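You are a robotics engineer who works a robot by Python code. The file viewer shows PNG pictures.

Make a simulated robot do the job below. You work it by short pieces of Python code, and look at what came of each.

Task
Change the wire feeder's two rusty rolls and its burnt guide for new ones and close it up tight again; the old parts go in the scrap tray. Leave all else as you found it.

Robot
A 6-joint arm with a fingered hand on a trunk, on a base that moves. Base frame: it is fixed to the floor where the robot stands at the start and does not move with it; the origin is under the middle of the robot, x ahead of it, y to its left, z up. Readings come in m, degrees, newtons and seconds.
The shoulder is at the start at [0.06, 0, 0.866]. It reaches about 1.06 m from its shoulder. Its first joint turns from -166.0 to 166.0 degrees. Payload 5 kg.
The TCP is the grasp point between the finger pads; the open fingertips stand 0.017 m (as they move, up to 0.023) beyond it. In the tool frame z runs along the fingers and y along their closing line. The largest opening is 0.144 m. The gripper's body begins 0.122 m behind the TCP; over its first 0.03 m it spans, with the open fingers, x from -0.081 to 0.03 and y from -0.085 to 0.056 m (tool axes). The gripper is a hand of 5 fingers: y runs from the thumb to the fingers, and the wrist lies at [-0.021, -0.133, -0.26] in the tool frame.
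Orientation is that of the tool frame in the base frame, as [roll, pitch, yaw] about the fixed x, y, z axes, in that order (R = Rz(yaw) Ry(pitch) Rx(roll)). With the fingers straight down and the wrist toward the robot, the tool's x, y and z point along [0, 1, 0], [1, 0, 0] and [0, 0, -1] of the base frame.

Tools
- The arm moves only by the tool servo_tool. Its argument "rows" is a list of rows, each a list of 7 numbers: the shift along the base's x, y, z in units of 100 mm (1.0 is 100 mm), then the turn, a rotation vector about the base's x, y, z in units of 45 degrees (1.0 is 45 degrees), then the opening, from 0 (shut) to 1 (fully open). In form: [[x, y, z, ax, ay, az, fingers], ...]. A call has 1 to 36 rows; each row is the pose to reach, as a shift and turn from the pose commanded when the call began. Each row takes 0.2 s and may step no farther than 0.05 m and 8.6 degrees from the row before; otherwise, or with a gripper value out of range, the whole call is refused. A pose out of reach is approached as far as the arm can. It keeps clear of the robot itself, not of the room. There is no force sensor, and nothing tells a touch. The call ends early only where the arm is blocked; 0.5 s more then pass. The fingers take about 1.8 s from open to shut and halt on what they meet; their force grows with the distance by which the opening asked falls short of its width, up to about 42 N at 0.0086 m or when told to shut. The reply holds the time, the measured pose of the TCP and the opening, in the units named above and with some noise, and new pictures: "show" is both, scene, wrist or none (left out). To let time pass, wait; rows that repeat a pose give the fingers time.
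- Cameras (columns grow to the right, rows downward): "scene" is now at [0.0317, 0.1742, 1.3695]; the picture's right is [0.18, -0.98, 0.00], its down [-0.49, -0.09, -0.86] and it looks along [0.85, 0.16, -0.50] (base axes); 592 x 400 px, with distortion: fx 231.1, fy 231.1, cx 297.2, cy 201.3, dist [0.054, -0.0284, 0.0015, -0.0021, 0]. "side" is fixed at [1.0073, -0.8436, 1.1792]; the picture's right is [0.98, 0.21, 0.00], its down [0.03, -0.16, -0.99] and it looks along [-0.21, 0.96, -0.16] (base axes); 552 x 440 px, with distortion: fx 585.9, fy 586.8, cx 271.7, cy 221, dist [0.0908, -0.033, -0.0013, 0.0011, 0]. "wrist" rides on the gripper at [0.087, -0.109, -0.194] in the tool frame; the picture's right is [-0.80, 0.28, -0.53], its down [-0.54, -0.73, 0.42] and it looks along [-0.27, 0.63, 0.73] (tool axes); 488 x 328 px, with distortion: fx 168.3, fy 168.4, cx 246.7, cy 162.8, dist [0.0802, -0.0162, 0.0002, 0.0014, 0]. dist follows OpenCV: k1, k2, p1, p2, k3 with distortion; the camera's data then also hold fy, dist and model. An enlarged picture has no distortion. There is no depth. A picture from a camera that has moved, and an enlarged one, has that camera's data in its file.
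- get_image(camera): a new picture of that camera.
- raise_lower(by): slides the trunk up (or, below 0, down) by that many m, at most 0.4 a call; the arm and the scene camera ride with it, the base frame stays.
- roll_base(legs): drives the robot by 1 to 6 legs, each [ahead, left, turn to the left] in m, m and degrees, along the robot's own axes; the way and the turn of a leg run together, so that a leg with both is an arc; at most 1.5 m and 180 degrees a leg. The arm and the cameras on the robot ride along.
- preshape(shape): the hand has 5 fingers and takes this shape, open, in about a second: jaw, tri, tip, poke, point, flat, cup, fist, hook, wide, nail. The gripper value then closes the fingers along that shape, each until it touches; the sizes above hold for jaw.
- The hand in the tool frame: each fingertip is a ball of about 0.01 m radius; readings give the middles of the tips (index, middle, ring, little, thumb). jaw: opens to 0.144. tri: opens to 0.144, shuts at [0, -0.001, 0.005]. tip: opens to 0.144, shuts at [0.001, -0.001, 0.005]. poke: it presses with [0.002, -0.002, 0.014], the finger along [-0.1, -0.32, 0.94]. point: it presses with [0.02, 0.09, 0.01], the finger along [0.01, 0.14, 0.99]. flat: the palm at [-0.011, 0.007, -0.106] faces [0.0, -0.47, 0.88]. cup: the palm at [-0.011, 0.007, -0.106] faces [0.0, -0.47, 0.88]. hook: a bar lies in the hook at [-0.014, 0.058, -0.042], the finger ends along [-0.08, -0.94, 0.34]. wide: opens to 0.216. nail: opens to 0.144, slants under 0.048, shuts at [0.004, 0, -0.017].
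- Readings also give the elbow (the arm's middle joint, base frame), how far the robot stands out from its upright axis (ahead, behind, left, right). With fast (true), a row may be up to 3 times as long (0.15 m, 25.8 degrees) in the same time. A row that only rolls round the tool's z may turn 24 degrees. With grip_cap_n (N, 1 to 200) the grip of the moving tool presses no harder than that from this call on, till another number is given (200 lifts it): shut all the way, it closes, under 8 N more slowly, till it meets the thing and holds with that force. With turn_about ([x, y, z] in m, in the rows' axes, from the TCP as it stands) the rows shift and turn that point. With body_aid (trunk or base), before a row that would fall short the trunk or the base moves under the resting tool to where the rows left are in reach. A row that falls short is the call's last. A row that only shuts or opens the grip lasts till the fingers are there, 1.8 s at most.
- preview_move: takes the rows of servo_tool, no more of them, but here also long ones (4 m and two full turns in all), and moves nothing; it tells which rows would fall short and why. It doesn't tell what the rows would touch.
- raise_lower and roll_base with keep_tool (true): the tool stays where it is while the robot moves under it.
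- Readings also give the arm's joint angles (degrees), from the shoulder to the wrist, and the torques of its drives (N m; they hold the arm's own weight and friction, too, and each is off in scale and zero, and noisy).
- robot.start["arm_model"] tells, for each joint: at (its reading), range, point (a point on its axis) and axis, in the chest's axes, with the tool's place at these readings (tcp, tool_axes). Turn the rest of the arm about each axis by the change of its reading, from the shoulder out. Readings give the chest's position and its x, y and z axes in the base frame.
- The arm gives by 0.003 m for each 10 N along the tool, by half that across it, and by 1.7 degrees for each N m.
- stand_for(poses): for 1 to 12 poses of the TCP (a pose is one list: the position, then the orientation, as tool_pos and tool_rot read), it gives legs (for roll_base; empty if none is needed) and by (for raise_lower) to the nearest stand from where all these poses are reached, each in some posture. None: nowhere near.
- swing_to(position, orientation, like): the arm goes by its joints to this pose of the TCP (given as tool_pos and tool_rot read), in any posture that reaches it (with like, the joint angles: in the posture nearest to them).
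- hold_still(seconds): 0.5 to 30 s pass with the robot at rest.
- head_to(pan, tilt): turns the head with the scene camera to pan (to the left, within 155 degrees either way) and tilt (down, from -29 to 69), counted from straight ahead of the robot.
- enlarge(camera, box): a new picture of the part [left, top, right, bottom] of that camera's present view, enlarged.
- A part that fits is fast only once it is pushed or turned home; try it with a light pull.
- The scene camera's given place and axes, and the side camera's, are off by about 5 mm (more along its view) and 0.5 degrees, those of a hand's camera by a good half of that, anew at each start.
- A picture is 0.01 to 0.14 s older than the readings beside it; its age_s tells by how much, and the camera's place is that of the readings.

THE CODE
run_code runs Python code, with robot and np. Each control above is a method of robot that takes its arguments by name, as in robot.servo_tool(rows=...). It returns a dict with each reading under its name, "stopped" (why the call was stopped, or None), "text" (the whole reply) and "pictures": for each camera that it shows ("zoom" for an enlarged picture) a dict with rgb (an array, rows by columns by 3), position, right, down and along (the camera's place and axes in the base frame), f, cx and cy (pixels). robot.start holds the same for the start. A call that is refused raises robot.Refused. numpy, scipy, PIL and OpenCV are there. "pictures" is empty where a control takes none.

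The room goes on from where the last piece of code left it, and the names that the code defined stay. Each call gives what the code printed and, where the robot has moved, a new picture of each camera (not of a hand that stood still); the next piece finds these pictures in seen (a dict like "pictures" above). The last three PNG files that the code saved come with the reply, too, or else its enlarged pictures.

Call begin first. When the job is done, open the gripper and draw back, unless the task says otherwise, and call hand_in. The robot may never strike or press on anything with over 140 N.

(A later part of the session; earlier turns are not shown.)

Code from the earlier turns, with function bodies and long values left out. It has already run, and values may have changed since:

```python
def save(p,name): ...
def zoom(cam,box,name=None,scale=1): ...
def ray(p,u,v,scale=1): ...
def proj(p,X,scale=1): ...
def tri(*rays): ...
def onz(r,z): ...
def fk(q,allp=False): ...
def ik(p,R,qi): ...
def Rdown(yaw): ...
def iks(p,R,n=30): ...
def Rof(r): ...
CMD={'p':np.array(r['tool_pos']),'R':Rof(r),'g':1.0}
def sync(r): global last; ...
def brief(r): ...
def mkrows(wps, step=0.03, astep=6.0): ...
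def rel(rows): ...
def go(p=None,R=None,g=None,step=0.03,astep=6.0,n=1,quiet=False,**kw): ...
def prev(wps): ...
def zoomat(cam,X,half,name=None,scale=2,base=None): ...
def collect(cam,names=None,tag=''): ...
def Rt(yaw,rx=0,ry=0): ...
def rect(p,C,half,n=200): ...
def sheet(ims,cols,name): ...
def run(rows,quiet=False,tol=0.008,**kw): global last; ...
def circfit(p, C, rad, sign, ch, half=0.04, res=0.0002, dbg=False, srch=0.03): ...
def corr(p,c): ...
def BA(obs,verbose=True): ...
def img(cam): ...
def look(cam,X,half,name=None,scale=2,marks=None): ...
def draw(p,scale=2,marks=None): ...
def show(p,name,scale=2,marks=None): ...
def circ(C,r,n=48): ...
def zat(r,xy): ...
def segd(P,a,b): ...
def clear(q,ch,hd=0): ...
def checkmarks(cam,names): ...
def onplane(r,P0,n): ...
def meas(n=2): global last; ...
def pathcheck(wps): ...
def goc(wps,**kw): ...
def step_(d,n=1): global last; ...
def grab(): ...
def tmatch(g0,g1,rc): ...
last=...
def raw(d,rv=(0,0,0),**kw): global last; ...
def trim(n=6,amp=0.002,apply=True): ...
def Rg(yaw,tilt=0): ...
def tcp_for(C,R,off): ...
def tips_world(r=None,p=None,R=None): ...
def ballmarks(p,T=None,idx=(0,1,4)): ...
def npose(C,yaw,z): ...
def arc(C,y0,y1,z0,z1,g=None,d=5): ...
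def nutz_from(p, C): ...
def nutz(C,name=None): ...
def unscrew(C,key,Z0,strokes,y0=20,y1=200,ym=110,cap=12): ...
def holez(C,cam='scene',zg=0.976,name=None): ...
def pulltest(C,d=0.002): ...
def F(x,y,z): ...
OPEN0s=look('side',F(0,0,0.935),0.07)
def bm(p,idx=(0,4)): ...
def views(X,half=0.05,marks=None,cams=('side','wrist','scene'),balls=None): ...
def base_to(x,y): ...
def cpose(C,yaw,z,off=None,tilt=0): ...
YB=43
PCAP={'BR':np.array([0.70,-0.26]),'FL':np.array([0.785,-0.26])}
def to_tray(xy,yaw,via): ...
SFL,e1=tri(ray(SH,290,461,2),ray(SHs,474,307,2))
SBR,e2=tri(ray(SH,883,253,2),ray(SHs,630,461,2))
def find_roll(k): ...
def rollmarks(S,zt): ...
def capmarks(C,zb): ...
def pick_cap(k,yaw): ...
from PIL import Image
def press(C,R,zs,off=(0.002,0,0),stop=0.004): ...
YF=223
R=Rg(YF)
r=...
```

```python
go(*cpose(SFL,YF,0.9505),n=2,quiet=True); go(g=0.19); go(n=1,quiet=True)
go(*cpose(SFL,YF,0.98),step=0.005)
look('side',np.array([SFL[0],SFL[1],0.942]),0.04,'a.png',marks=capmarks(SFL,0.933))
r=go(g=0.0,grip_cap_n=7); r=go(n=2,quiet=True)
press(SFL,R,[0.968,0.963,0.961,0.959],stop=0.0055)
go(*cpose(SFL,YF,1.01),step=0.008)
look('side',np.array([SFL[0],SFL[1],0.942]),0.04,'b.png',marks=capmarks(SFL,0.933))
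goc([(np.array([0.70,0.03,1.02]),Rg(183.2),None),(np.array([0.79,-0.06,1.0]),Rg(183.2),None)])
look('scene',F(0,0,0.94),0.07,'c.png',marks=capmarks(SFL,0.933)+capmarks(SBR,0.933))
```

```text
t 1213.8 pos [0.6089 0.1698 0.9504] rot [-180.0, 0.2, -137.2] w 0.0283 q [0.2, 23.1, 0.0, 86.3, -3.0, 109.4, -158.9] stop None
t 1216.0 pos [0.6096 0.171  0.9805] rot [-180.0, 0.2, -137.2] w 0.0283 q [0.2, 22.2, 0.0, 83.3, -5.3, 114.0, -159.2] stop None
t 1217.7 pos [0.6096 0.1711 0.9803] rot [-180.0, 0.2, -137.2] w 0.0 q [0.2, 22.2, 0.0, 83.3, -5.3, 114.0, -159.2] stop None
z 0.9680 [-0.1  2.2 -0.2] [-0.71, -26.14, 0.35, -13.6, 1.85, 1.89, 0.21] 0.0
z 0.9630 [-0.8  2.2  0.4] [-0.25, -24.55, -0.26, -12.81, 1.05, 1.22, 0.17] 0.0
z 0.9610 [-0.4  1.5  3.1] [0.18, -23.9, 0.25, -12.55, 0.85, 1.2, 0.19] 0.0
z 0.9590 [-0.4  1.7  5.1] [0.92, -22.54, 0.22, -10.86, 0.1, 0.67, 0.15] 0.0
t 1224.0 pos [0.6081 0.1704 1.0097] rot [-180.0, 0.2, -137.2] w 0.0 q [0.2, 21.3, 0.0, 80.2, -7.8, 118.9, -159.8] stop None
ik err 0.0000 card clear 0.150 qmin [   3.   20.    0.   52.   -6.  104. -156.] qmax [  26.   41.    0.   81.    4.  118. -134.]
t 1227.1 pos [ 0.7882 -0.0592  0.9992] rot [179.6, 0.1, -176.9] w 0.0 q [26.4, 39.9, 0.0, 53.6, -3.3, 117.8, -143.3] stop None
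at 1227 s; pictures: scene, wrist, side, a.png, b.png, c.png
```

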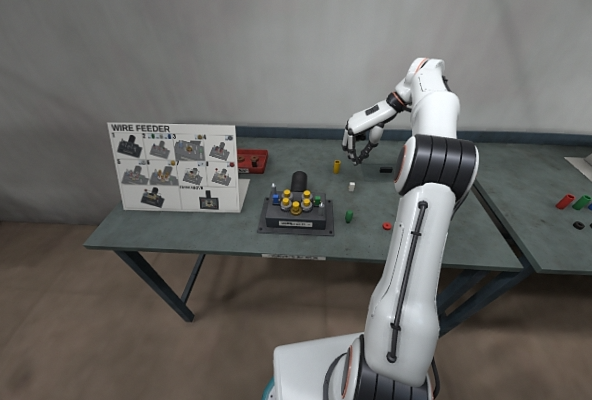

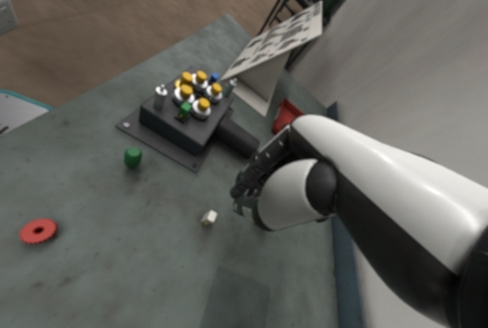

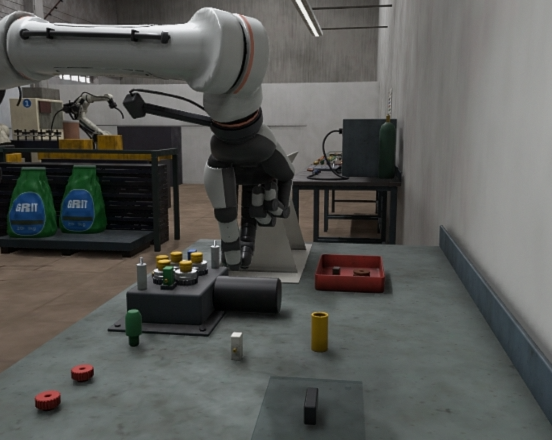

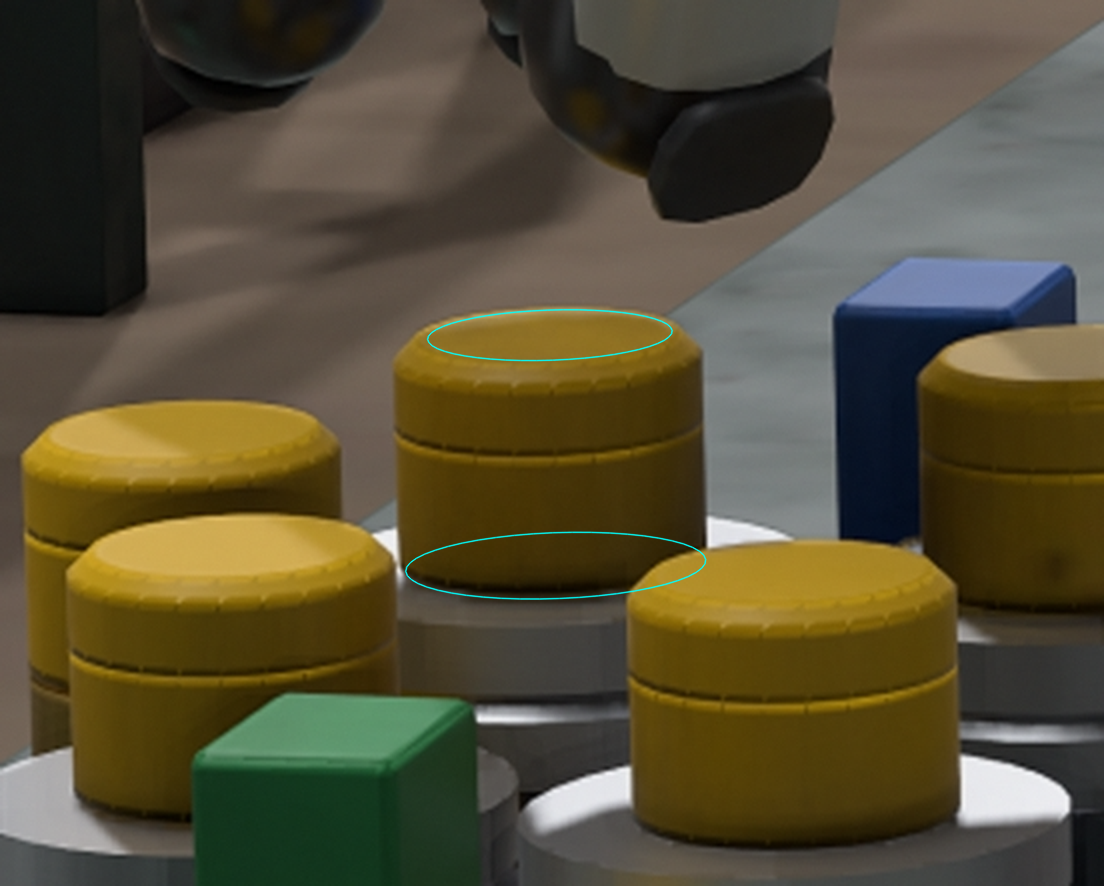

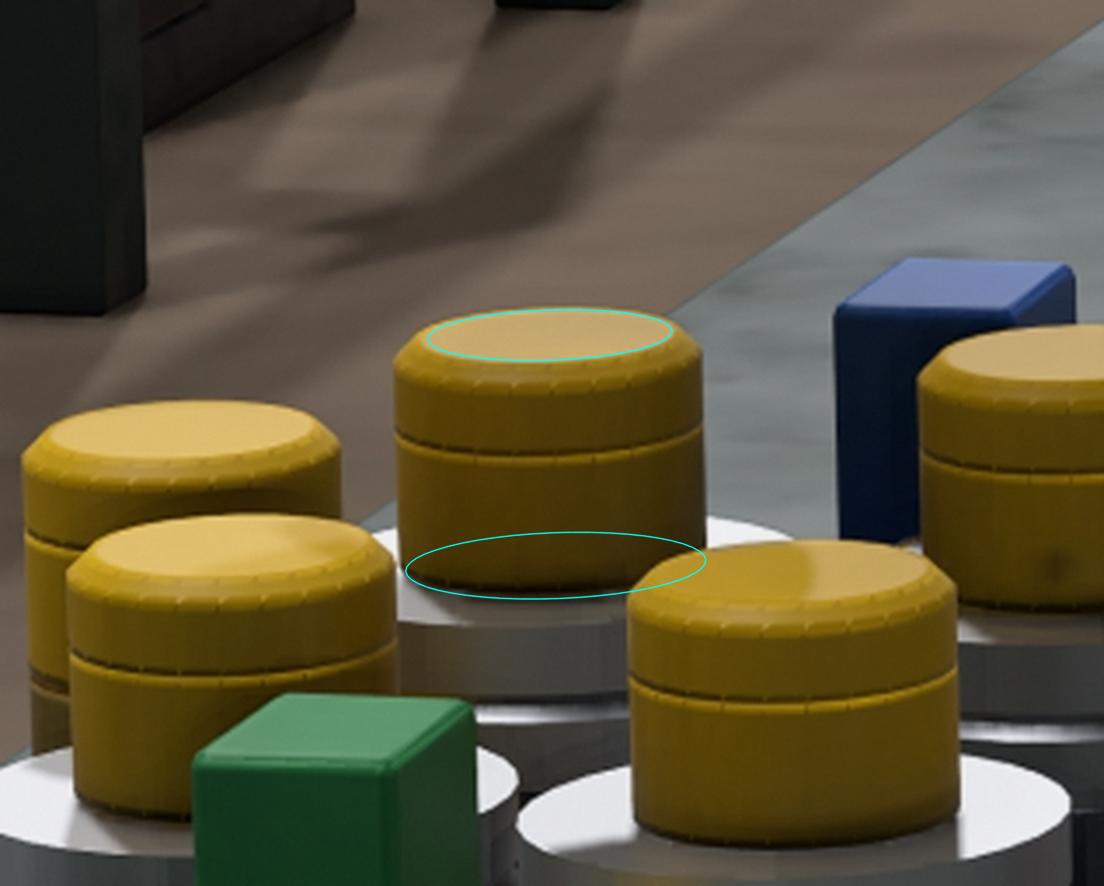

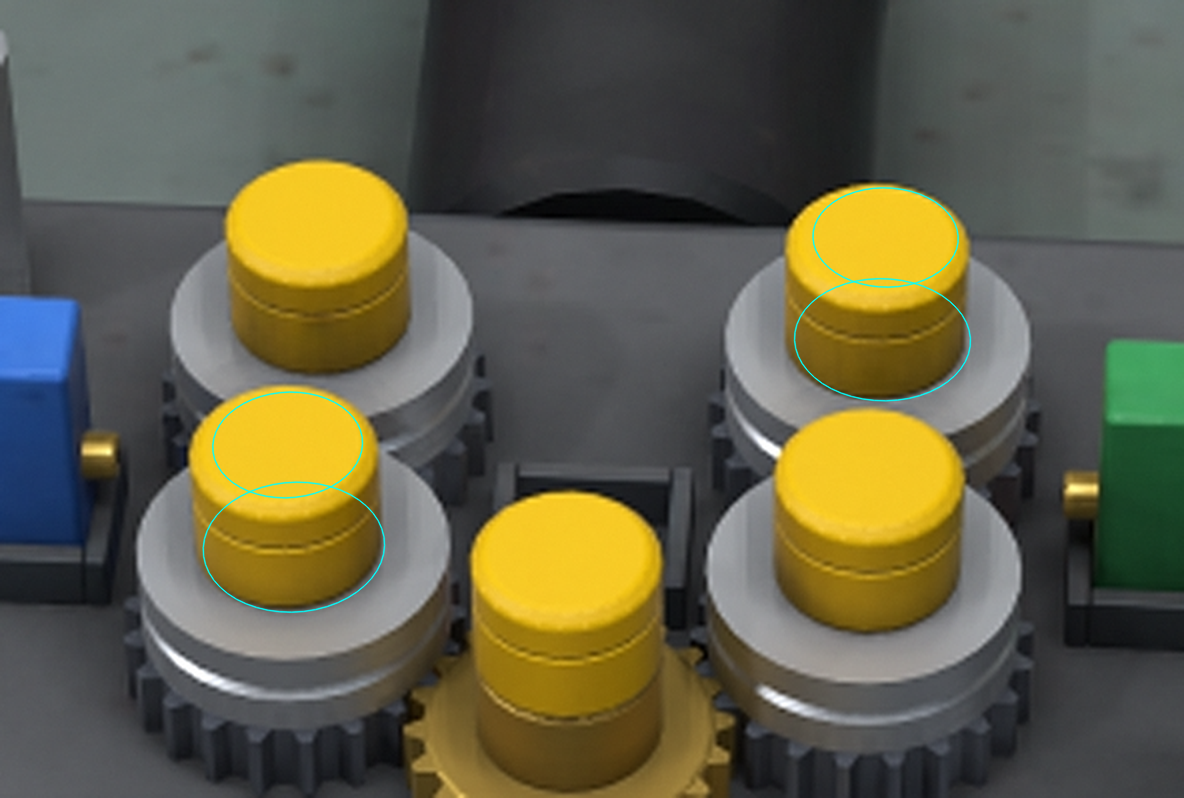

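```python
def ispic(v): return isinstance(v,dict) and 'rgb' in v and 'position' in v
for k,v in list(globals().items()):
    if ispic(v):
        print(k,v['rgb'].shape,np.round(v['position'],3),round(v['f']), np.round(proj(v,F(0,0,0.945)),0))
    elif isinstance(v,dict):
        for k2,v2 in v.items():
            if ispic(v2): print(k,k2,v2['rgb'].shape,np.round(v2['position'],3),round(v2['f']), np.round(proj(v2,F(0,0,0.945)),0))
    elif isinstance(v,list) and len(v) and ispic(v[0]): print(k,'list',len(v))
import os; print(os.listdir('.'))
```

```text
seen scene (400, 592, 3) [0.086 0.067 1.481] 231 [[296. 198.]]
seen wrist (328, 488, 3) [ 0.707 -0.176  1.194] 168 [[203.  90.]]
seen side (440, 552, 3) [ 1.007 -0.844  1.179] 586 [[184. 257.]]
sa (443, 552, 3) [ 1.007 -0.844  1.179] 2904 [[-937.   86.]]
sb (443, 552, 3) [ 1.007 -0.844  1.179] 2712 [[314. 152.]]
sc (399, 592, 3) [0.032 0.174 1.37 ] 1422 [[271. 218.]]
a (399, 592, 3) [0.222 0.346 1.649] 1746 [[570. 758.]]
S scene (400, 592, 3) [0.032 0.174 1.37 ] 231 [[343. 225.]]
S wrist (328, 488, 3) [0.153 0.46  1.209] 168 [[321. 145.]]
S side (440, 552, 3) [ 1.007 -0.844  1.179] 586 [[184. 257.]]
A (399, 592, 3) [0.024 0.17  1.596] 975 [[267. 135.]]
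B (399, 592, 3) [0.024 0.17  1.596] 972 [[683. 323.]]
sn (400, 592, 3) [0.023 0.158 1.596] 231 [[312. 209.]]
sd (440, 552, 3) [ 1.009 -0.843  1.181] 586 [[181. 259.]]
w (327, 488, 3) [ 0.681 -0.069  1.091] 1278 [[-19066.  -1213.]]
p (443, 552, 3) [ 1.009 -0.843  1.181] 4579 [[ 240. -952.]]
o p (443, 552, 3) [ 1.007 -0.844  1.179] 3564 [[-1350.   -89.]]
ref_nR (443, 552, 3) [ 1.009 -0.843  1.181] 4600 [[583. 184.]]
ref_nL (443, 552, 3) [ 1.009 -0.843  1.181] 5234 [[-26. 339.]]
ref_sc (399, 592, 3) [0.023 0.158 1.596] 2003 [[295. 213.]]
ref_sd (443, 552, 3) [ 1.009 -0.843  1.181] 2946 [[276. 246.]]
sbc (443, 552, 3) [ 1.009 -0.843  1.181] 2712 [[302. 161.]]
s1 (443, 552, 3) [ 1.009 -0.843  1.181] 4580 [[-1431.   135.]]
s2 (443, 552, 3) [ 1.009 -0.843  1.181] 4082 [[-687. -292.]]
p0 (443, 552, 3) [ 1.007 -0.844  1.179] 3568 [[-1103.   719.]]
w2 (327, 488, 3) [0.46  0.099 1.174] 1456 [[ -13. -249.]]
base (440, 552, 3) [ 1.009 -0.843  1.181] 586 [[181. 259.]]
w0 (327, 488, 3) [0.636 0.188 1.172] 1458 [[-384.  413.]]
V side (443, 552, 3) [ 1.009 -0.843  1.181] 6318 [[223. 189.]]
V scene (399, 592, 3) [0.082 0.066 1.482] 3244 [[149. 259.]]
V0 (443, 552, 3) [ 1.009 -0.843  1.181] 5980 [[-2027.   113.]]
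w1 (327, 488, 3) [0.565 0.191 1.173] 1456 [[-384.   84.]]
STUDR (443, 552, 3) [ 1.009 -0.843  1.181] 5498 [[646. 232.]]
STUDL (443, 552, 3) [ 1.009 -0.843  1.181] 6269 [[-85. 416.]]
COV0 (399, 592, 3) [0.082 0.074 1.482] 1596 [[295. 222.]]
COV0s (443, 552, 3) [ 1.009 -0.843  1.181] 2678 [[276. 258.]]
OPEN0 (399, 592, 3) [0.085 0.064 1.482] 2696 [[296. 174.]]
OPEN0s (443, 552, 3) [ 1.009 -0.843  1.181] 4219 [[274. 183.]]
SH_BR (443, 552, 3) [ 1.009 -0.843  1.181] 5693 [[229. 149.]]
SH (399, 592, 3) [0.083 0.065 1.482] 3244 [[295. 169.]]
SHs (443, 552, 3) [ 1.009 -0.843  1.181] 4926 [[274. 176.]]
pA (443, 552, 3) [ 1.009 -0.843  1.181] 9360 [[197. 102.]]
pB (443, 552, 3) [ 1.009 -0.843  1.181] 7623 [[333. 257.]]
pC (443, 552, 3) [ 1.009 -0.843  1.181] 7623 [[333. 257.]]
['now.json', '.link', '.new', 'a.png', '.mark', 'c.png', 'nail.png', '.shown', 'tri.png', 'printed.txt', 'pics', 'b.png', 'tip.png']
at 1227 s; pictures: none, as the robot has not moved
```

```python
import cv2
def K(p): return np.array([[p['f'],0,p['cx']],[0,p['f'],p['cy']],[0,0,1]])
def Rm(p): return np.stack([p['right'],p['down'],p['along']],0)
def warp_to(src,dst,s=2):
    H=K(dst)@Rm(dst)@Rm(src).T@np.linalg.inv(K(src))
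    Sm=np.array([[s,0,(s-1)/2],[0,s,(s-1)/2],[0,0,1]])
    h,w=dst['rgb'].shape[:2]
    return cv2.warpPerspective(src['rgb'],Sm@H,(w*s,h*s),flags=cv2.INTER_CUBIC)
def up(p,s=2): return warp_to(p,p,s)
now=look('side',F(0,0,0.935),276/4219*1.08)
A_=up(OPEN0s);B_=warp_to(now,OPEN0s)
Image.fromarray(A_).save('a.png');Image.fromarray(B_).save('b.png')
ga=cv2.cvtColor(A_,cv2.COLOR_RGB2GRAY);gb=cv2.cvtColor(B_,cv2.COLOR_RGB2GRAY)
M_=np.stack([ga,gb,gb],-1)[150:550,250:900]; Image.fromarray(cv2.resize(np.clip(M_*1.6,0,255).astype(np.uint8),None,fx=2,fy=2,interpolation=cv2.INTER_CUBIC)).save('c.png')
```

```text
at 1227 s; pictures: a.png, b.png, c.png
```

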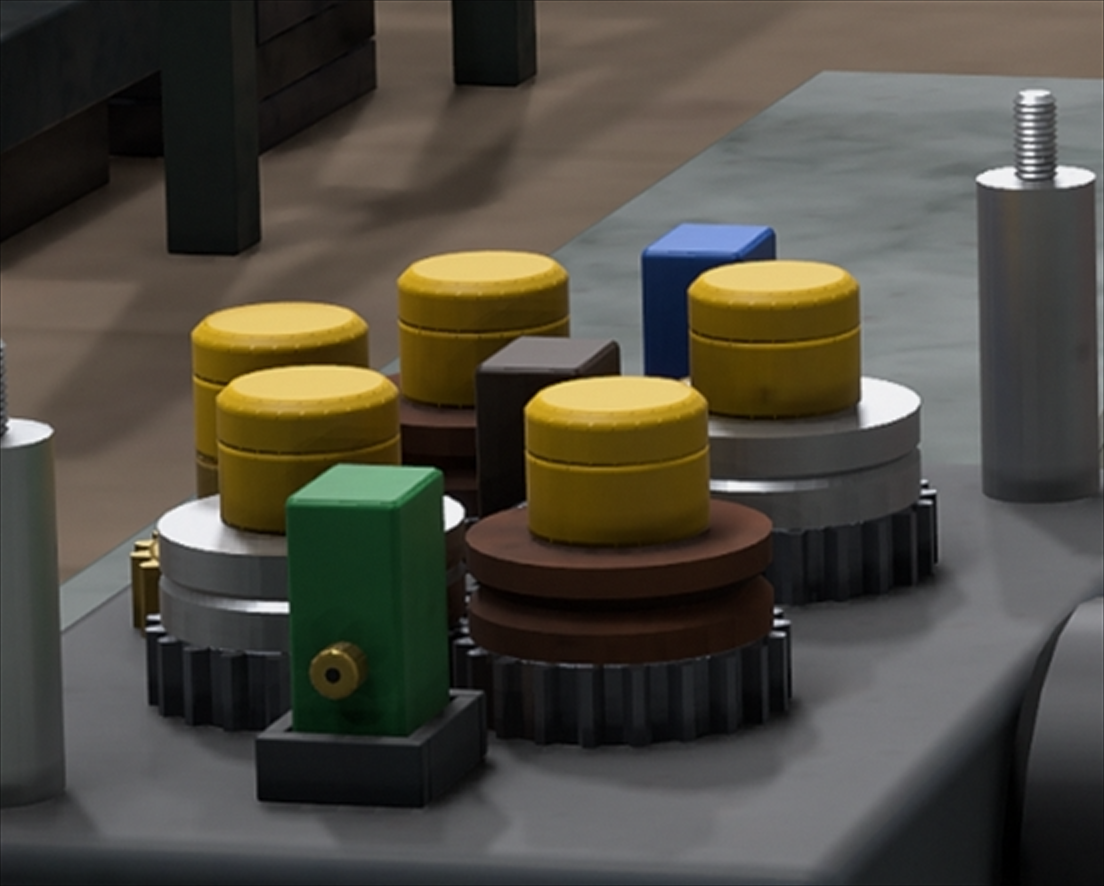

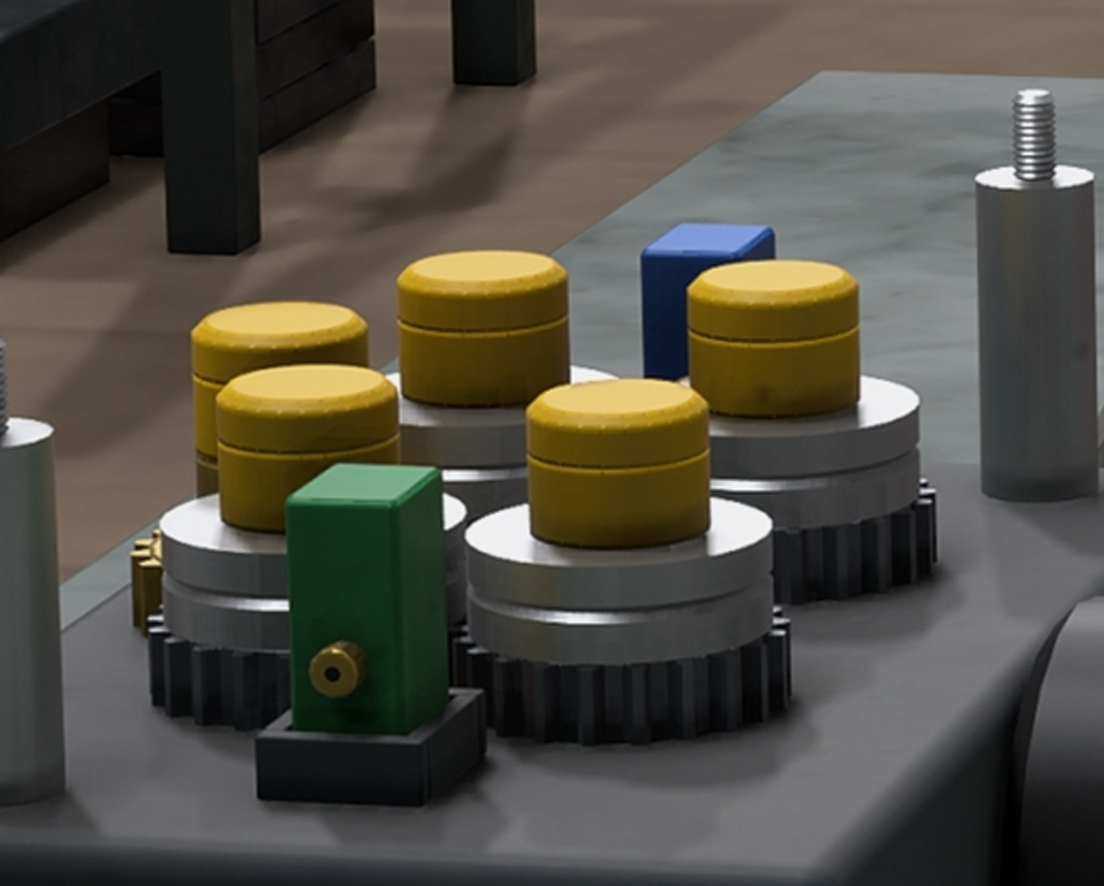

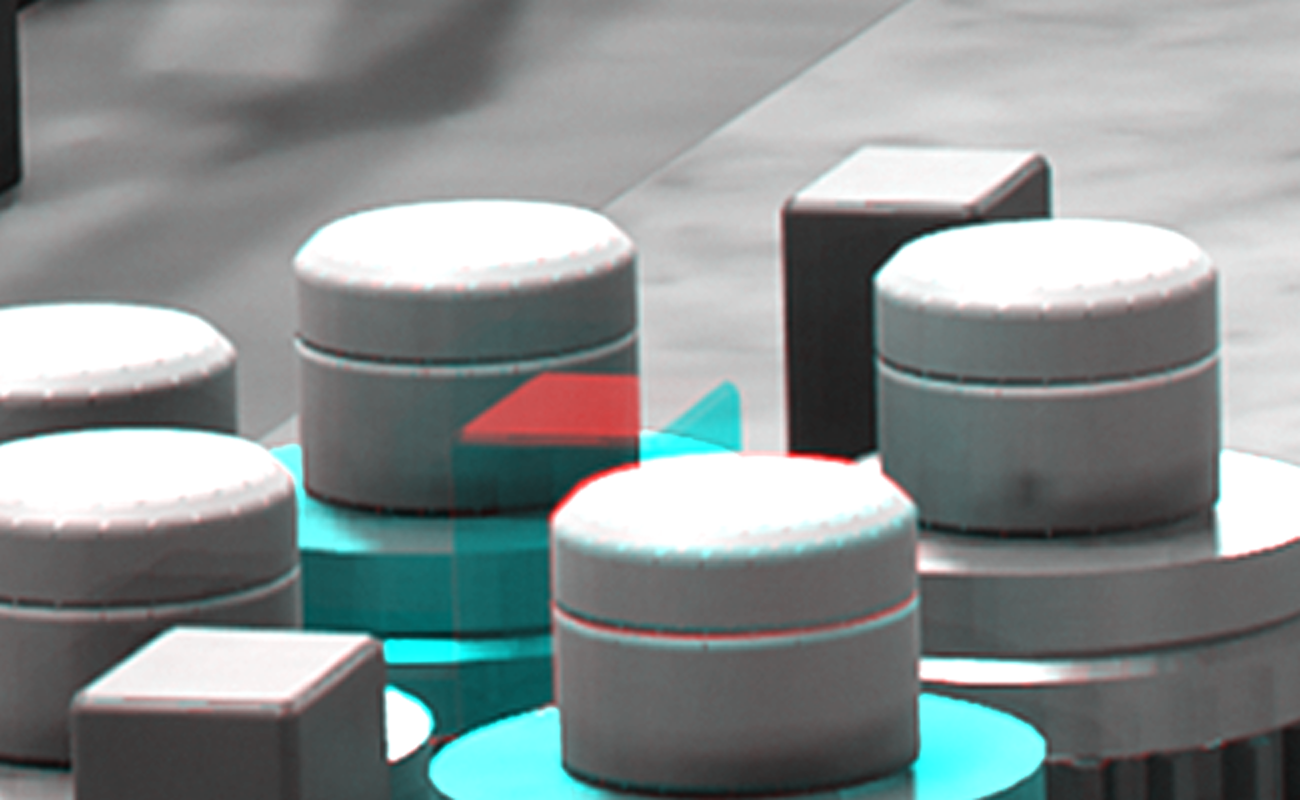

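```python
goc([(np.array([0.72,0.03,1.02]),Rg(110),0.19),(*cpose(SBR,YB,1.0),None),(*cpose(SBR,YB,0.975),None)])
trim(8)
go(*cpose(SBR,YB,0.9508),step=0.004,n=2)
def capcrop(C,cam='scene',w=170,h=150):
    p=look(cam,np.array([C[0],C[1],0.942]),0.03)
    u,v=proj(p,np.array([C[0],C[1],0.942]))[0]
    im=draw(p,2,capmarks(C,0.933)); u=int(round(2*u));v=int(round(2*v))
    return np.clip(im[v-h:v+h,u-w:u+w].astype(float)*1.7,0,255).astype(np.uint8)
cr=[capcrop(SBR)]; print('free',last['joint torques'])
r=go(g=0.0,grip_cap_n=12); r=go(n=3); print(r['joint torques']); cr.append(capcrop(SBR))
for dz in (0.0005,0.001,0.0015,0.002):
    r=go(*cpose(SBR,YB,0.9508+dz),n=2,quiet=True); print(dz,r['tool_pos'],r['joint torques']); cr.append(capcrop(SBR))
Image.fromarray(np.vstack([np.hstack(cr[:3]),np.hstack(cr[3:])])).save('a.png')
```

```text
ik err 0.0000 card clear 0.137 qmin [ -18.   -4.    0.   59.  -63.   42. -136.] qmax [ 26.  36.   0. 112.  17. 110.  74.]
t 1234.2 pos [0.6517 0.1067 0.9753] rot [179.9, 0.2, 42.9] w 0.0268 q [-18.1, 4.5, 0.0, 107.1, -62.9, 79.7, 73.3] stop None
trim [-0.3 -0.4  0.1] [ 0.24 -0.11  0.1 ]
t 1240.8 pos [0.6491 0.1068 0.9511] rot [179.9, 0.3, 42.9] w 0.0268 q [-18.1, 5.4, 0.0, 109.5, -62.7, 76.6, 76.7] stop None
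free [-1.02, -20.46, 0.04, -14.91, -2.22, -0.53, 0.27]
t 1241.9 pos [0.6492 0.1071 0.9508] rot [179.9, 0.3, 42.9] w 0.0147 q [-18.1, 5.4, 0.0, 109.5, -62.7, 76.5, 76.8] stop None
t 1242.9 pos [0.6492 0.1069 0.9509] rot [179.9, 0.2, 42.9] w 0.0138 q [-18.1, 5.4, 0.0, 109.5, -62.7, 76.5, 76.9] stop None
[-1.02, -20.89, 0.03, -15.82, -2.39, -0.33, 0.15]
0.0005 [0.6492, 0.107, 0.951] [-0.39, -21.4, -0.05, -15.84, -2.43, -0.28, 0.2]
0.001 [0.6491, 0.107, 0.9513] [-0.79, -21.3, -0.05, -14.86, -2.44, -0.3, 0.26]
0.0015 [0.6493, 0.1068, 0.9515] [0.01, -21.27, 0.26, -17.18, -2.83, -0.51, 0.16]
0.002 [0.6493, 0.1068, 0.9515] [-0.04, -21.78, 0.18, -16.57, -3.0, -0.84, 0.26]
at 1245 s; pictures: scene, wrist, side, a.png
```

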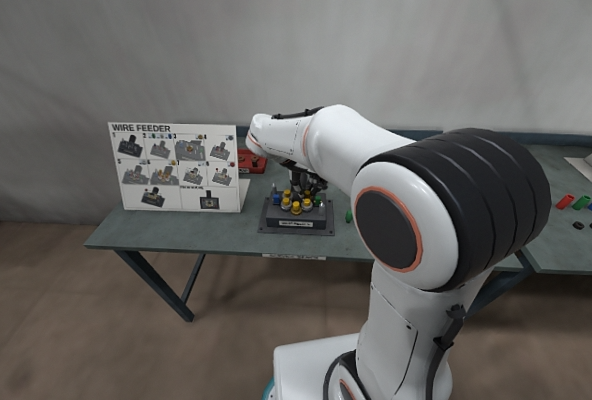

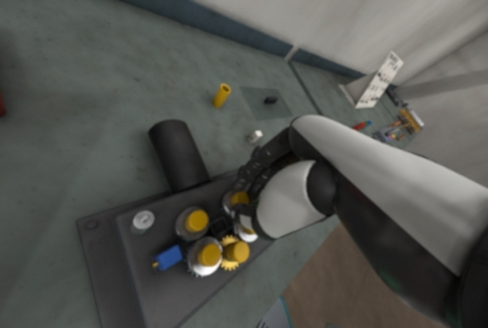

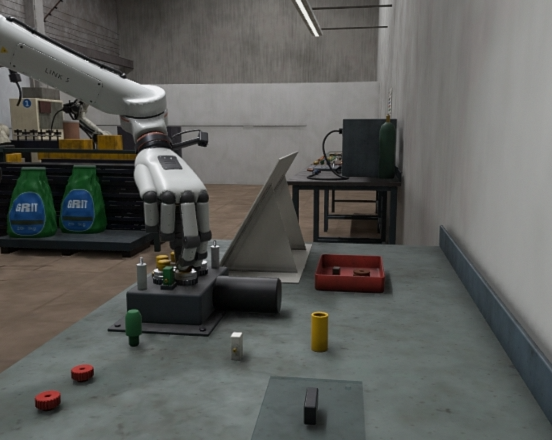

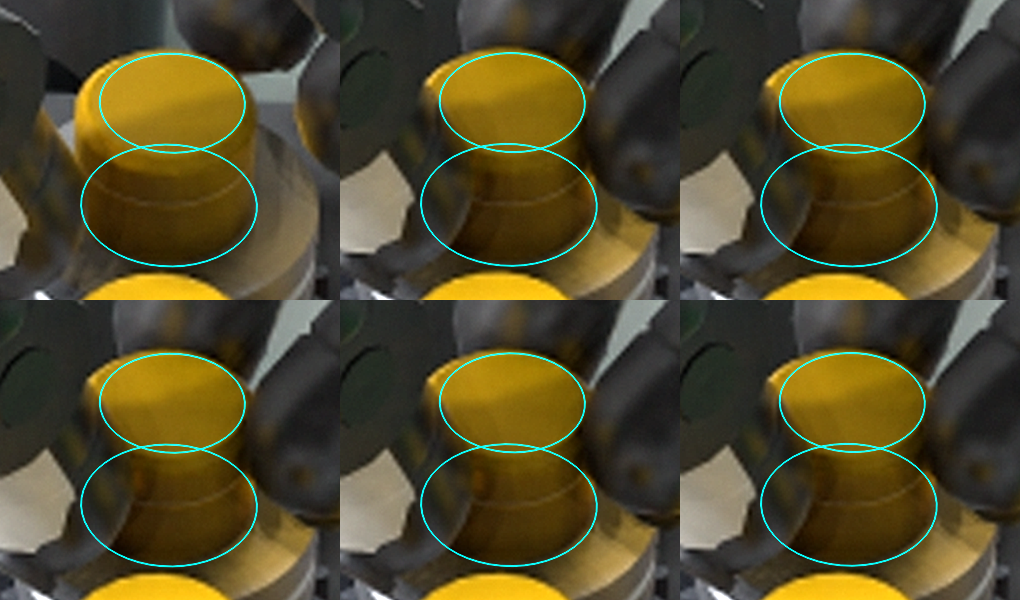

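```python
go(*cpose(SBR,YB,0.9508),n=2,quiet=True); go(g=0.2); go(n=1,quiet=True)
go(*cpose(SBR,YB,0.98),step=0.005)
def sidecrop(C,w=200,h=170):
    p=look('side',np.array([C[0],C[1],0.942]),0.04)
    u,v=proj(p,np.array([C[0],C[1],0.942]))[0]
    im=draw(p,2,capmarks(C,0.933)); u=int(round(2*u));v=int(round(2*v))
    return np.clip(im[v-h:v+h,u-w:u+w].astype(float)*1.5,0,255).astype(np.uint8)
cr=[sidecrop(SBR)]
r=go(g=0.0,grip_cap_n=12); r=go(n=2,quiet=True)
R=Rg(YB)
press(SBR,R,[0.968,0.963,0.960,0.957],stop=0.009); cr.append(sidecrop(SBR))
press(SBR,R,[0.9555,0.954],stop=0.009); cr.append(sidecrop(SBR))
go(*cpose(SBR,YB,0.985),step=0.005); cr.append(sidecrop(SBR))
sheet(cr,2,'a.png')
```

```text
t 1247.2 pos [0.6494 0.1073 0.9509] rot [179.9, 0.2, 42.9] w 0.0293 q [-18.2, 5.5, 0.0, 109.5, -62.7, 76.6, 76.9] stop None
t 1249.3 pos [0.6481 0.1051 0.979 ] rot [179.9, 0.2, 42.9] w 0.0293 q [-18.1, 3.8, 0.0, 107.2, -62.9, 80.2, 72.8] stop None
t 1251.0 pos [0.6481 0.1051 0.9795] rot [179.9, 0.2, 42.9] w 0.0 q [-18.1, 3.8, 0.0, 107.2, -62.9, 80.3, 72.7] stop None
z 0.9680 [-2.4  0.1 -1. ] [-0.87, -20.11, 0.08, -15.02, -2.33, -0.57, 0.32] 0.0
z 0.9630 [-0.8 -0.4  2.3] [-1.83, -18.01, -0.15, -13.65, -1.76, -0.52, 0.25] 0.0
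z 0.9600 [-0.9  0.1  4.5] [-1.09, -15.24, 0.32, -12.18, -1.17, -1.04, 0.19] 0.0
z 0.9570 [-0.8 -0.2  7.2] [-1.93, -13.27, 0.35, -9.21, -0.2, -0.51, 0.14] 0.0
PROBLEM 0.00963226675287475 0.7683522970874218 clock: 1255.9
tool_pos: [0.6508, 0.1025, 0.965]
tool_rot: [179.3, -0.3, 42.9]
grip_width: 0.0
shape: tri
fingertips: [[0.0108, 0.0033, 0.0046], [-0.0125, 0.0035, 0.0049], [-0.0356, -0.0054, -0.0934], [-0.0517, -0.0077, -0.1006], [0.0003, -0.0081, 0.0038]]
joint angles: [-17.9, 4.3, 0.0, 109.1, -63.2, 77.4, 75.9]
joint torques: [-1.21, -11.62, 0.03, -7.57, 0.37, -0.37, 0.06]
elbow: [0.2117, -0.0276, 1.3499]
joints allow a turn about the tool's z of: [160.0, -50.0]
trunk travel left (down, up): [-0.409, 0.181]
robot x, y, heading: [0.0968, -0.0835, 15.1]
stands out: [0.632, 0.319, 0.319, 0.319]
chest position: [0.0993, -0.0783, 1.0002]
chest axes: [[0.9652, 0.2614, 0.0003], [-0.2614, 0.9652, -0.0004], [-0.0004, 0.0003, 1.0]]
head pan, tilt: [-8.0, 45.0]
Traceback (most recent call last):
  File "code97", line 12, in <module>
    press(SBR,R,[0.9555,0.954],stop=0.009); cr.append(sidecrop(SBR))
    ~~~~~^^^^^^^^^^^^^^^^^^^^^^^^^^^^^^^^^
  File "code87", line 6, in press
    r=go(p,R,step=0.004,n=2,quiet=True)
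  File "code7", line 36, in go
    return run(mkrows([(p,R,g,n)],step,astep),quiet=quiet,**kw)
  File "code14", line 9, in run
    print('PROBLEM',e,ea,r['text']); sync(r); CMD['g']=ch[-1][2]; raise RuntimeError('stopped')
                                                                  ^^^^^^^^^^^^^^^^^^^^^^^^^^^^^
RuntimeError: stopped
at 1256 s; pictures: scene, wrist, side, 1574_zoom.png, 1582_zoom.png
```

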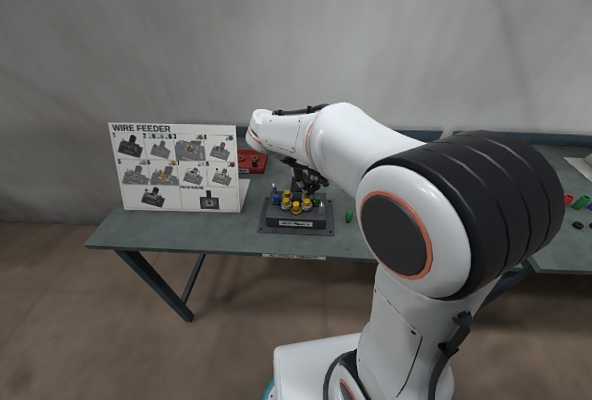

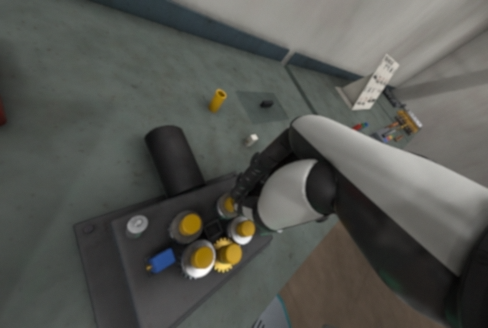

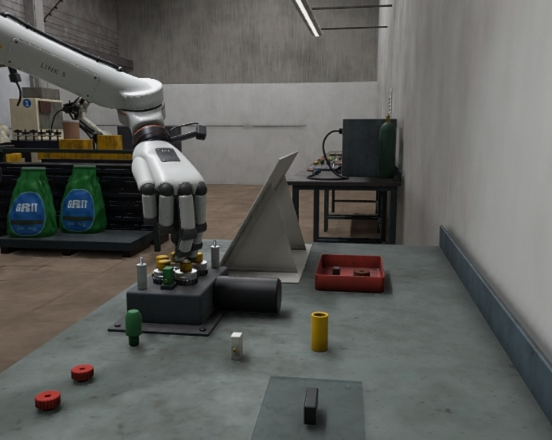

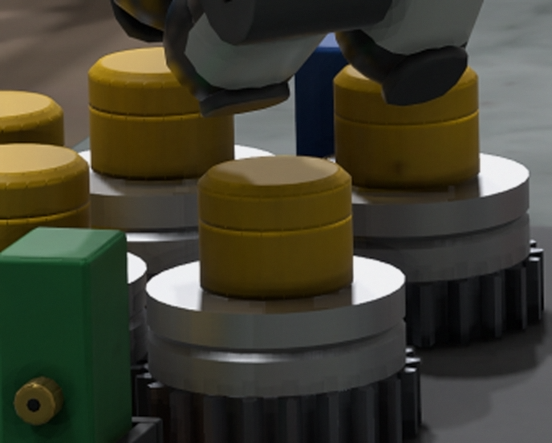

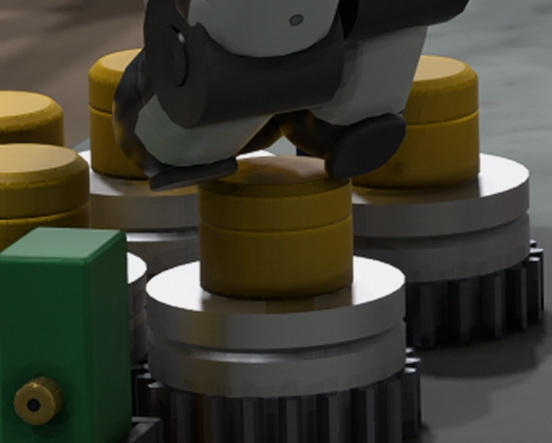

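```python
cr.append(sidecrop(SBR))
raw([0,0,0.0095])
go(*cpose(SBR,YB,0.99),step=0.005); trim(); cr.append(sidecrop(SBR))
sheet(cr,2,'a.png')
now=look('side',F(0,0,0.935),276/4219*1.08)
B_=warp_to(now,OPEN0s);gb=cv2.cvtColor(B_,cv2.COLOR_RGB2GRAY)
M_=np.stack([ga,gb,gb],-1)[150:550,250:900]; Image.fromarray(cv2.resize(np.clip(M_*1.6,0,255).astype(np.uint8),None,fx=2,fy=2,interpolation=cv2.INTER_CUBIC)).save('c.png')
```

```text
t 1258.0 pos [0.6477 0.1071 0.9897] rot [-179.5, 0.4, 42.8] w 0.0 q [-18.0, 3.7, 0.0, 105.7, -62.4, 81.9, 70.5] stop None
trim [ 1.6 -1.1  0. ] [-0.07 -0.66  0.2 ]
at 1262 s; pictures: scene, wrist, side, a.png, c.png
```

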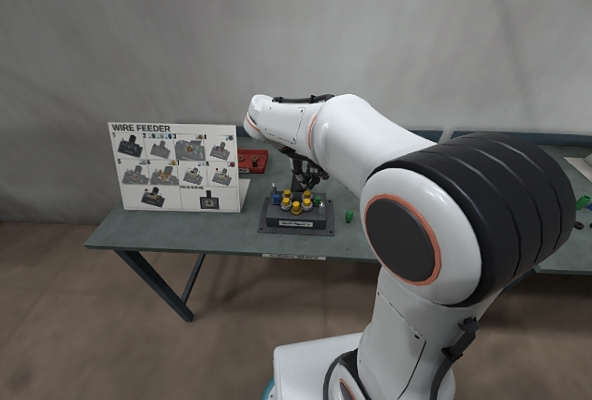

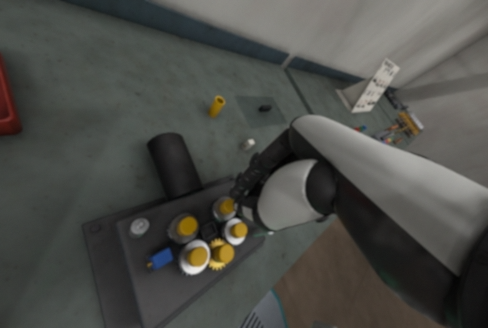

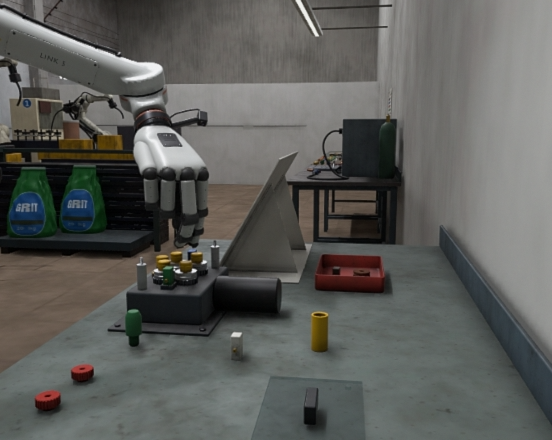

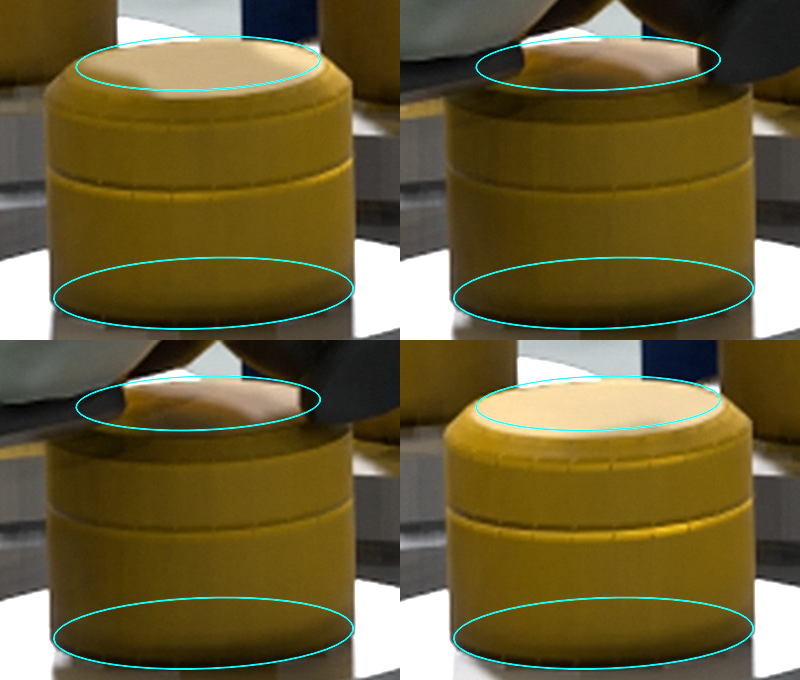

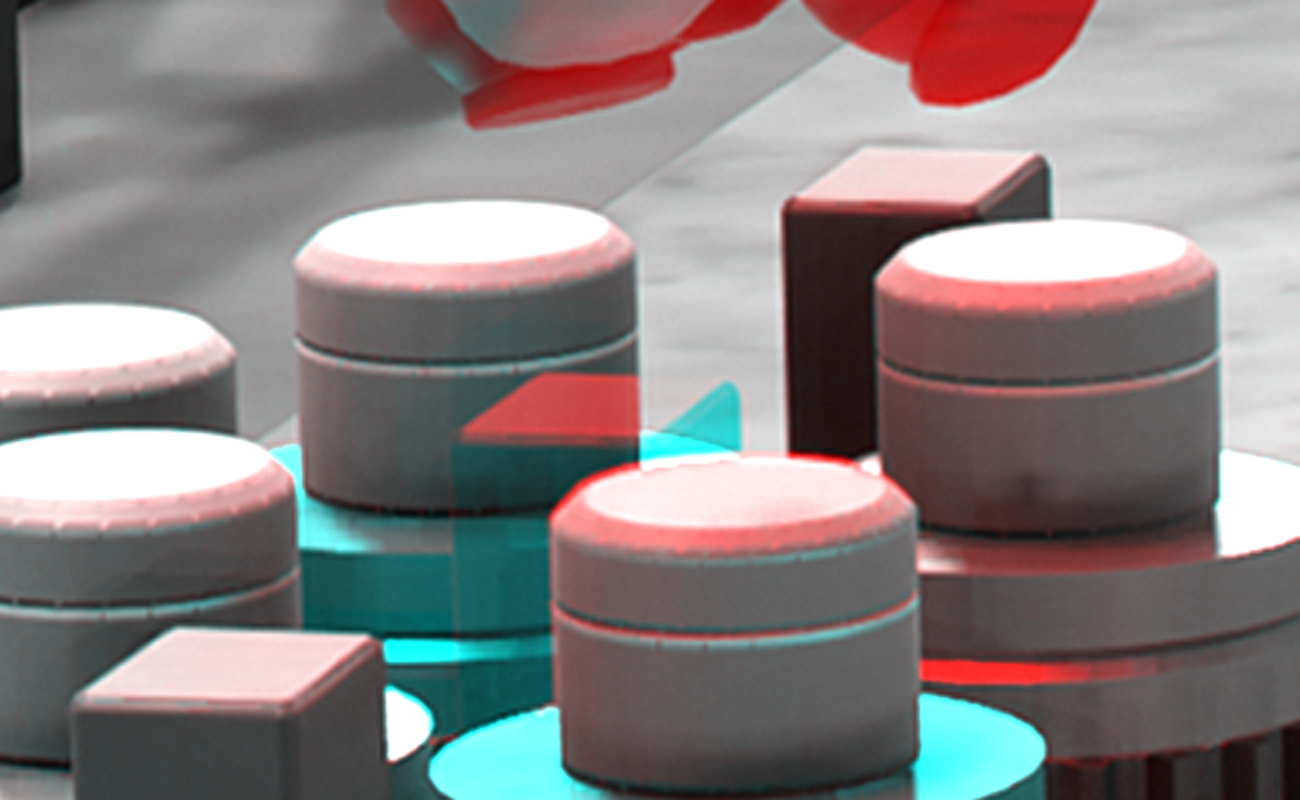

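```python
go(g=0.19); go(*cpose(SBR,YB,0.9508),step=0.005,n=2)
cr=[capcrop(SBR)]; print('free',last['joint torques'])
r=go(g=0.0,grip_cap_n=16); r=go(n=3); print(r['joint torques']); cr.append(capcrop(SBR))
z0=r['tool_pos'][2]
for dz in (0.0015,0.0025,0.003,0.0035,0.004,0.0045,0.005):
    r=go(*cpose(SBR,YB,0.9508+dz),n=2,quiet=True); print(dz,r['tool_pos'],r['joint torques'],r['grip_width']); cr.append(capcrop(SBR))
    if r['tool_pos'][2]-z0>0.0025: break
sheet(cr,3,'a.png')
```

```text
t 1263.3 pos [0.6502 0.106  0.9899] rot [-179.9, 0.1, 43.3] w 0.0271 q [-17.8, 3.5, 0.0, 106.1, -62.4, 80.8, 70.8] stop None
t 1265.3 pos [0.6489 0.108  0.9509] rot [-179.9, 0.1, 43.3] w 0.0271 q [-17.9, 5.2, 0.0, 109.6, -62.1, 75.9, 76.3] stop None
free [-0.75, -21.03, -0.07, -15.23, -2.33, -0.59, 0.28]
t 1266.4 pos [0.6488 0.108  0.9509] rot [-179.9, 0.1, 43.3] w 0.0129 q [-17.9, 5.2, 0.0, 109.6, -62.1, 75.9, 76.3] stop None
t 1267.1 pos [0.6487 0.1083 0.9509] rot [-179.9, 0.1, 43.3] w 0.0128 q [-17.9, 5.2, 0.0, 109.6, -62.1, 75.9, 76.3] stop None
[-0.14, -21.02, 0.05, -15.8, -2.68, -0.62, 0.26]
0.0015 [0.6487, 0.1081, 0.9513] [0.18, -21.45, -0.07, -16.36, -3.33, -0.5, 0.25] 0.0126
0.0025 [0.6487, 0.108, 0.9513] [0.52, -21.77, 0.25, -16.62, -3.24, -0.71, 0.35] 0.0123
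0.003 [0.6501, 0.1084, 0.9524] [-0.02, -22.98, 0.01, -17.76, -3.5, -0.88, 0.38] 0.0123
0.0035 [0.6501, 0.1084, 0.9524] [0.6, -22.95, 0.14, -18.02, -3.44, -0.85, 0.36] 0.0123
0.004 [0.6501, 0.1084, 0.9524] [-0.21, -22.68, -0.16, -18.12, -3.46, -0.91, 0.38] 0.0123
0.0045 [0.6498, 0.1064, 0.9555] [-0.44, -20.85, 0.01, -15.14, -2.57, -0.74, 0.31] 0.0124
at 1271 s; pictures: scene, wrist, side, a.png
```

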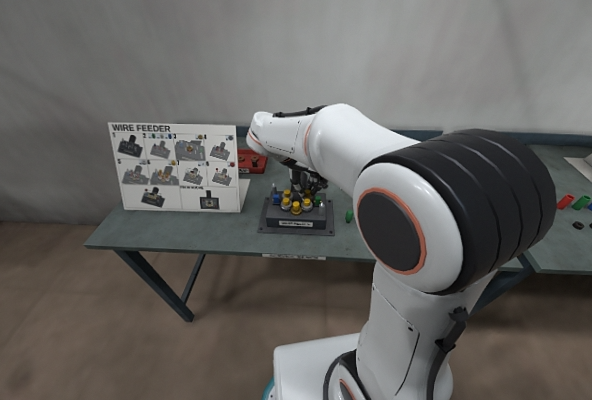

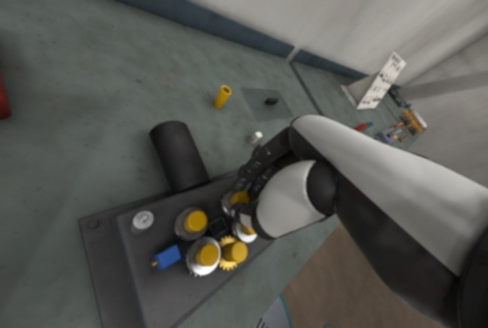

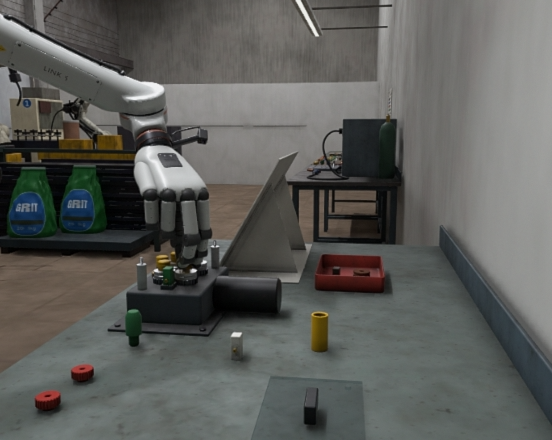

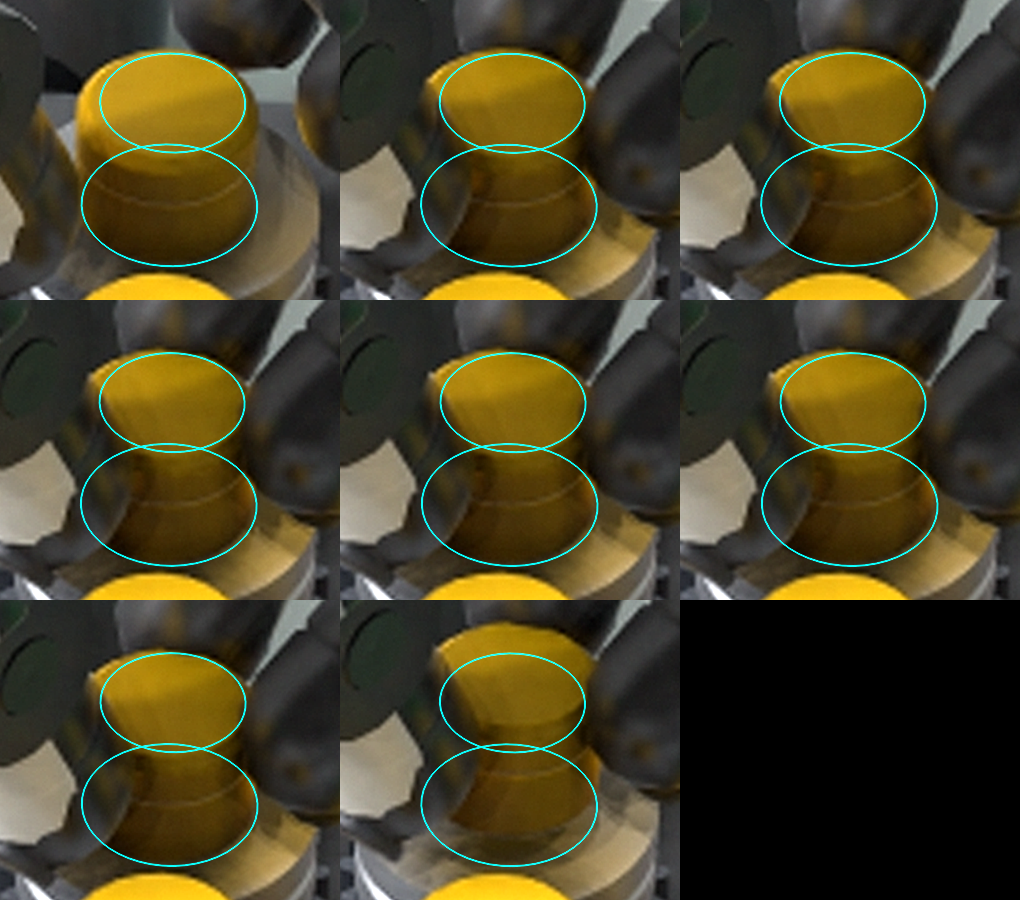

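```python
cr=[]
for z in (0.9535,0.952,0.951,0.950,0.949,0.948):
    r=go(*cpose(SBR,YB,z),n=2,quiet=True); print(z,r['tool_pos'],r['joint torques'],r['grip_width']); cr.append(capcrop(SBR))
for z in (0.9508,0.952,0.9528):
    r=go(*cpose(SBR,YB,z),n=2,quiet=True); print(z,r['tool_pos'],r['joint torques'],r['grip_width']); cr.append(capcrop(SBR))
sheet(cr,3,'a.png')
```

```text
0.9535 [0.6508, 0.106, 0.9535] [-0.14, -20.53, -0.18, -15.38, -2.35, -0.65, 0.29] 0.0112
0.952 [0.6499, 0.1064, 0.9521] [0.17, -19.44, -0.01, -15.7, -2.52, -0.85, 0.34] 0.0113
0.951 [0.6497, 0.1064, 0.9517] [-0.89, -20.99, -0.21, -15.72, -2.45, -0.83, 0.31] 0.0121
0.95 [0.6504, 0.1072, 0.9509] [-0.39, -18.89, -0.51, -14.61, -2.51, -0.92, 0.39] 0.012
0.949 [0.6503, 0.1074, 0.9508] [-1.15, -18.96, -0.02, -15.55, -2.16, -1.03, 0.39] 0.012
0.948 [0.6504, 0.1073, 0.9506] [-0.66, -18.18, 0.03, -13.98, -2.12, -0.97, 0.33] 0.012
0.9508 [0.65, 0.1075, 0.9512] [-1.48, -20.37, 0.0, -16.91, -2.1, -0.98, 0.36] 0.0124
0.952 [0.6503, 0.1073, 0.9512] [0.44, -20.02, -0.09, -17.26, -2.75, -1.29, 0.46] 0.0124
0.9528 [0.6495, 0.1076, 0.9533] [-1.52, -20.25, 0.25, -17.07, -2.68, -1.08, 0.4] 0.0124
at 1277 s; pictures: scene, wrist, side, a.png
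```

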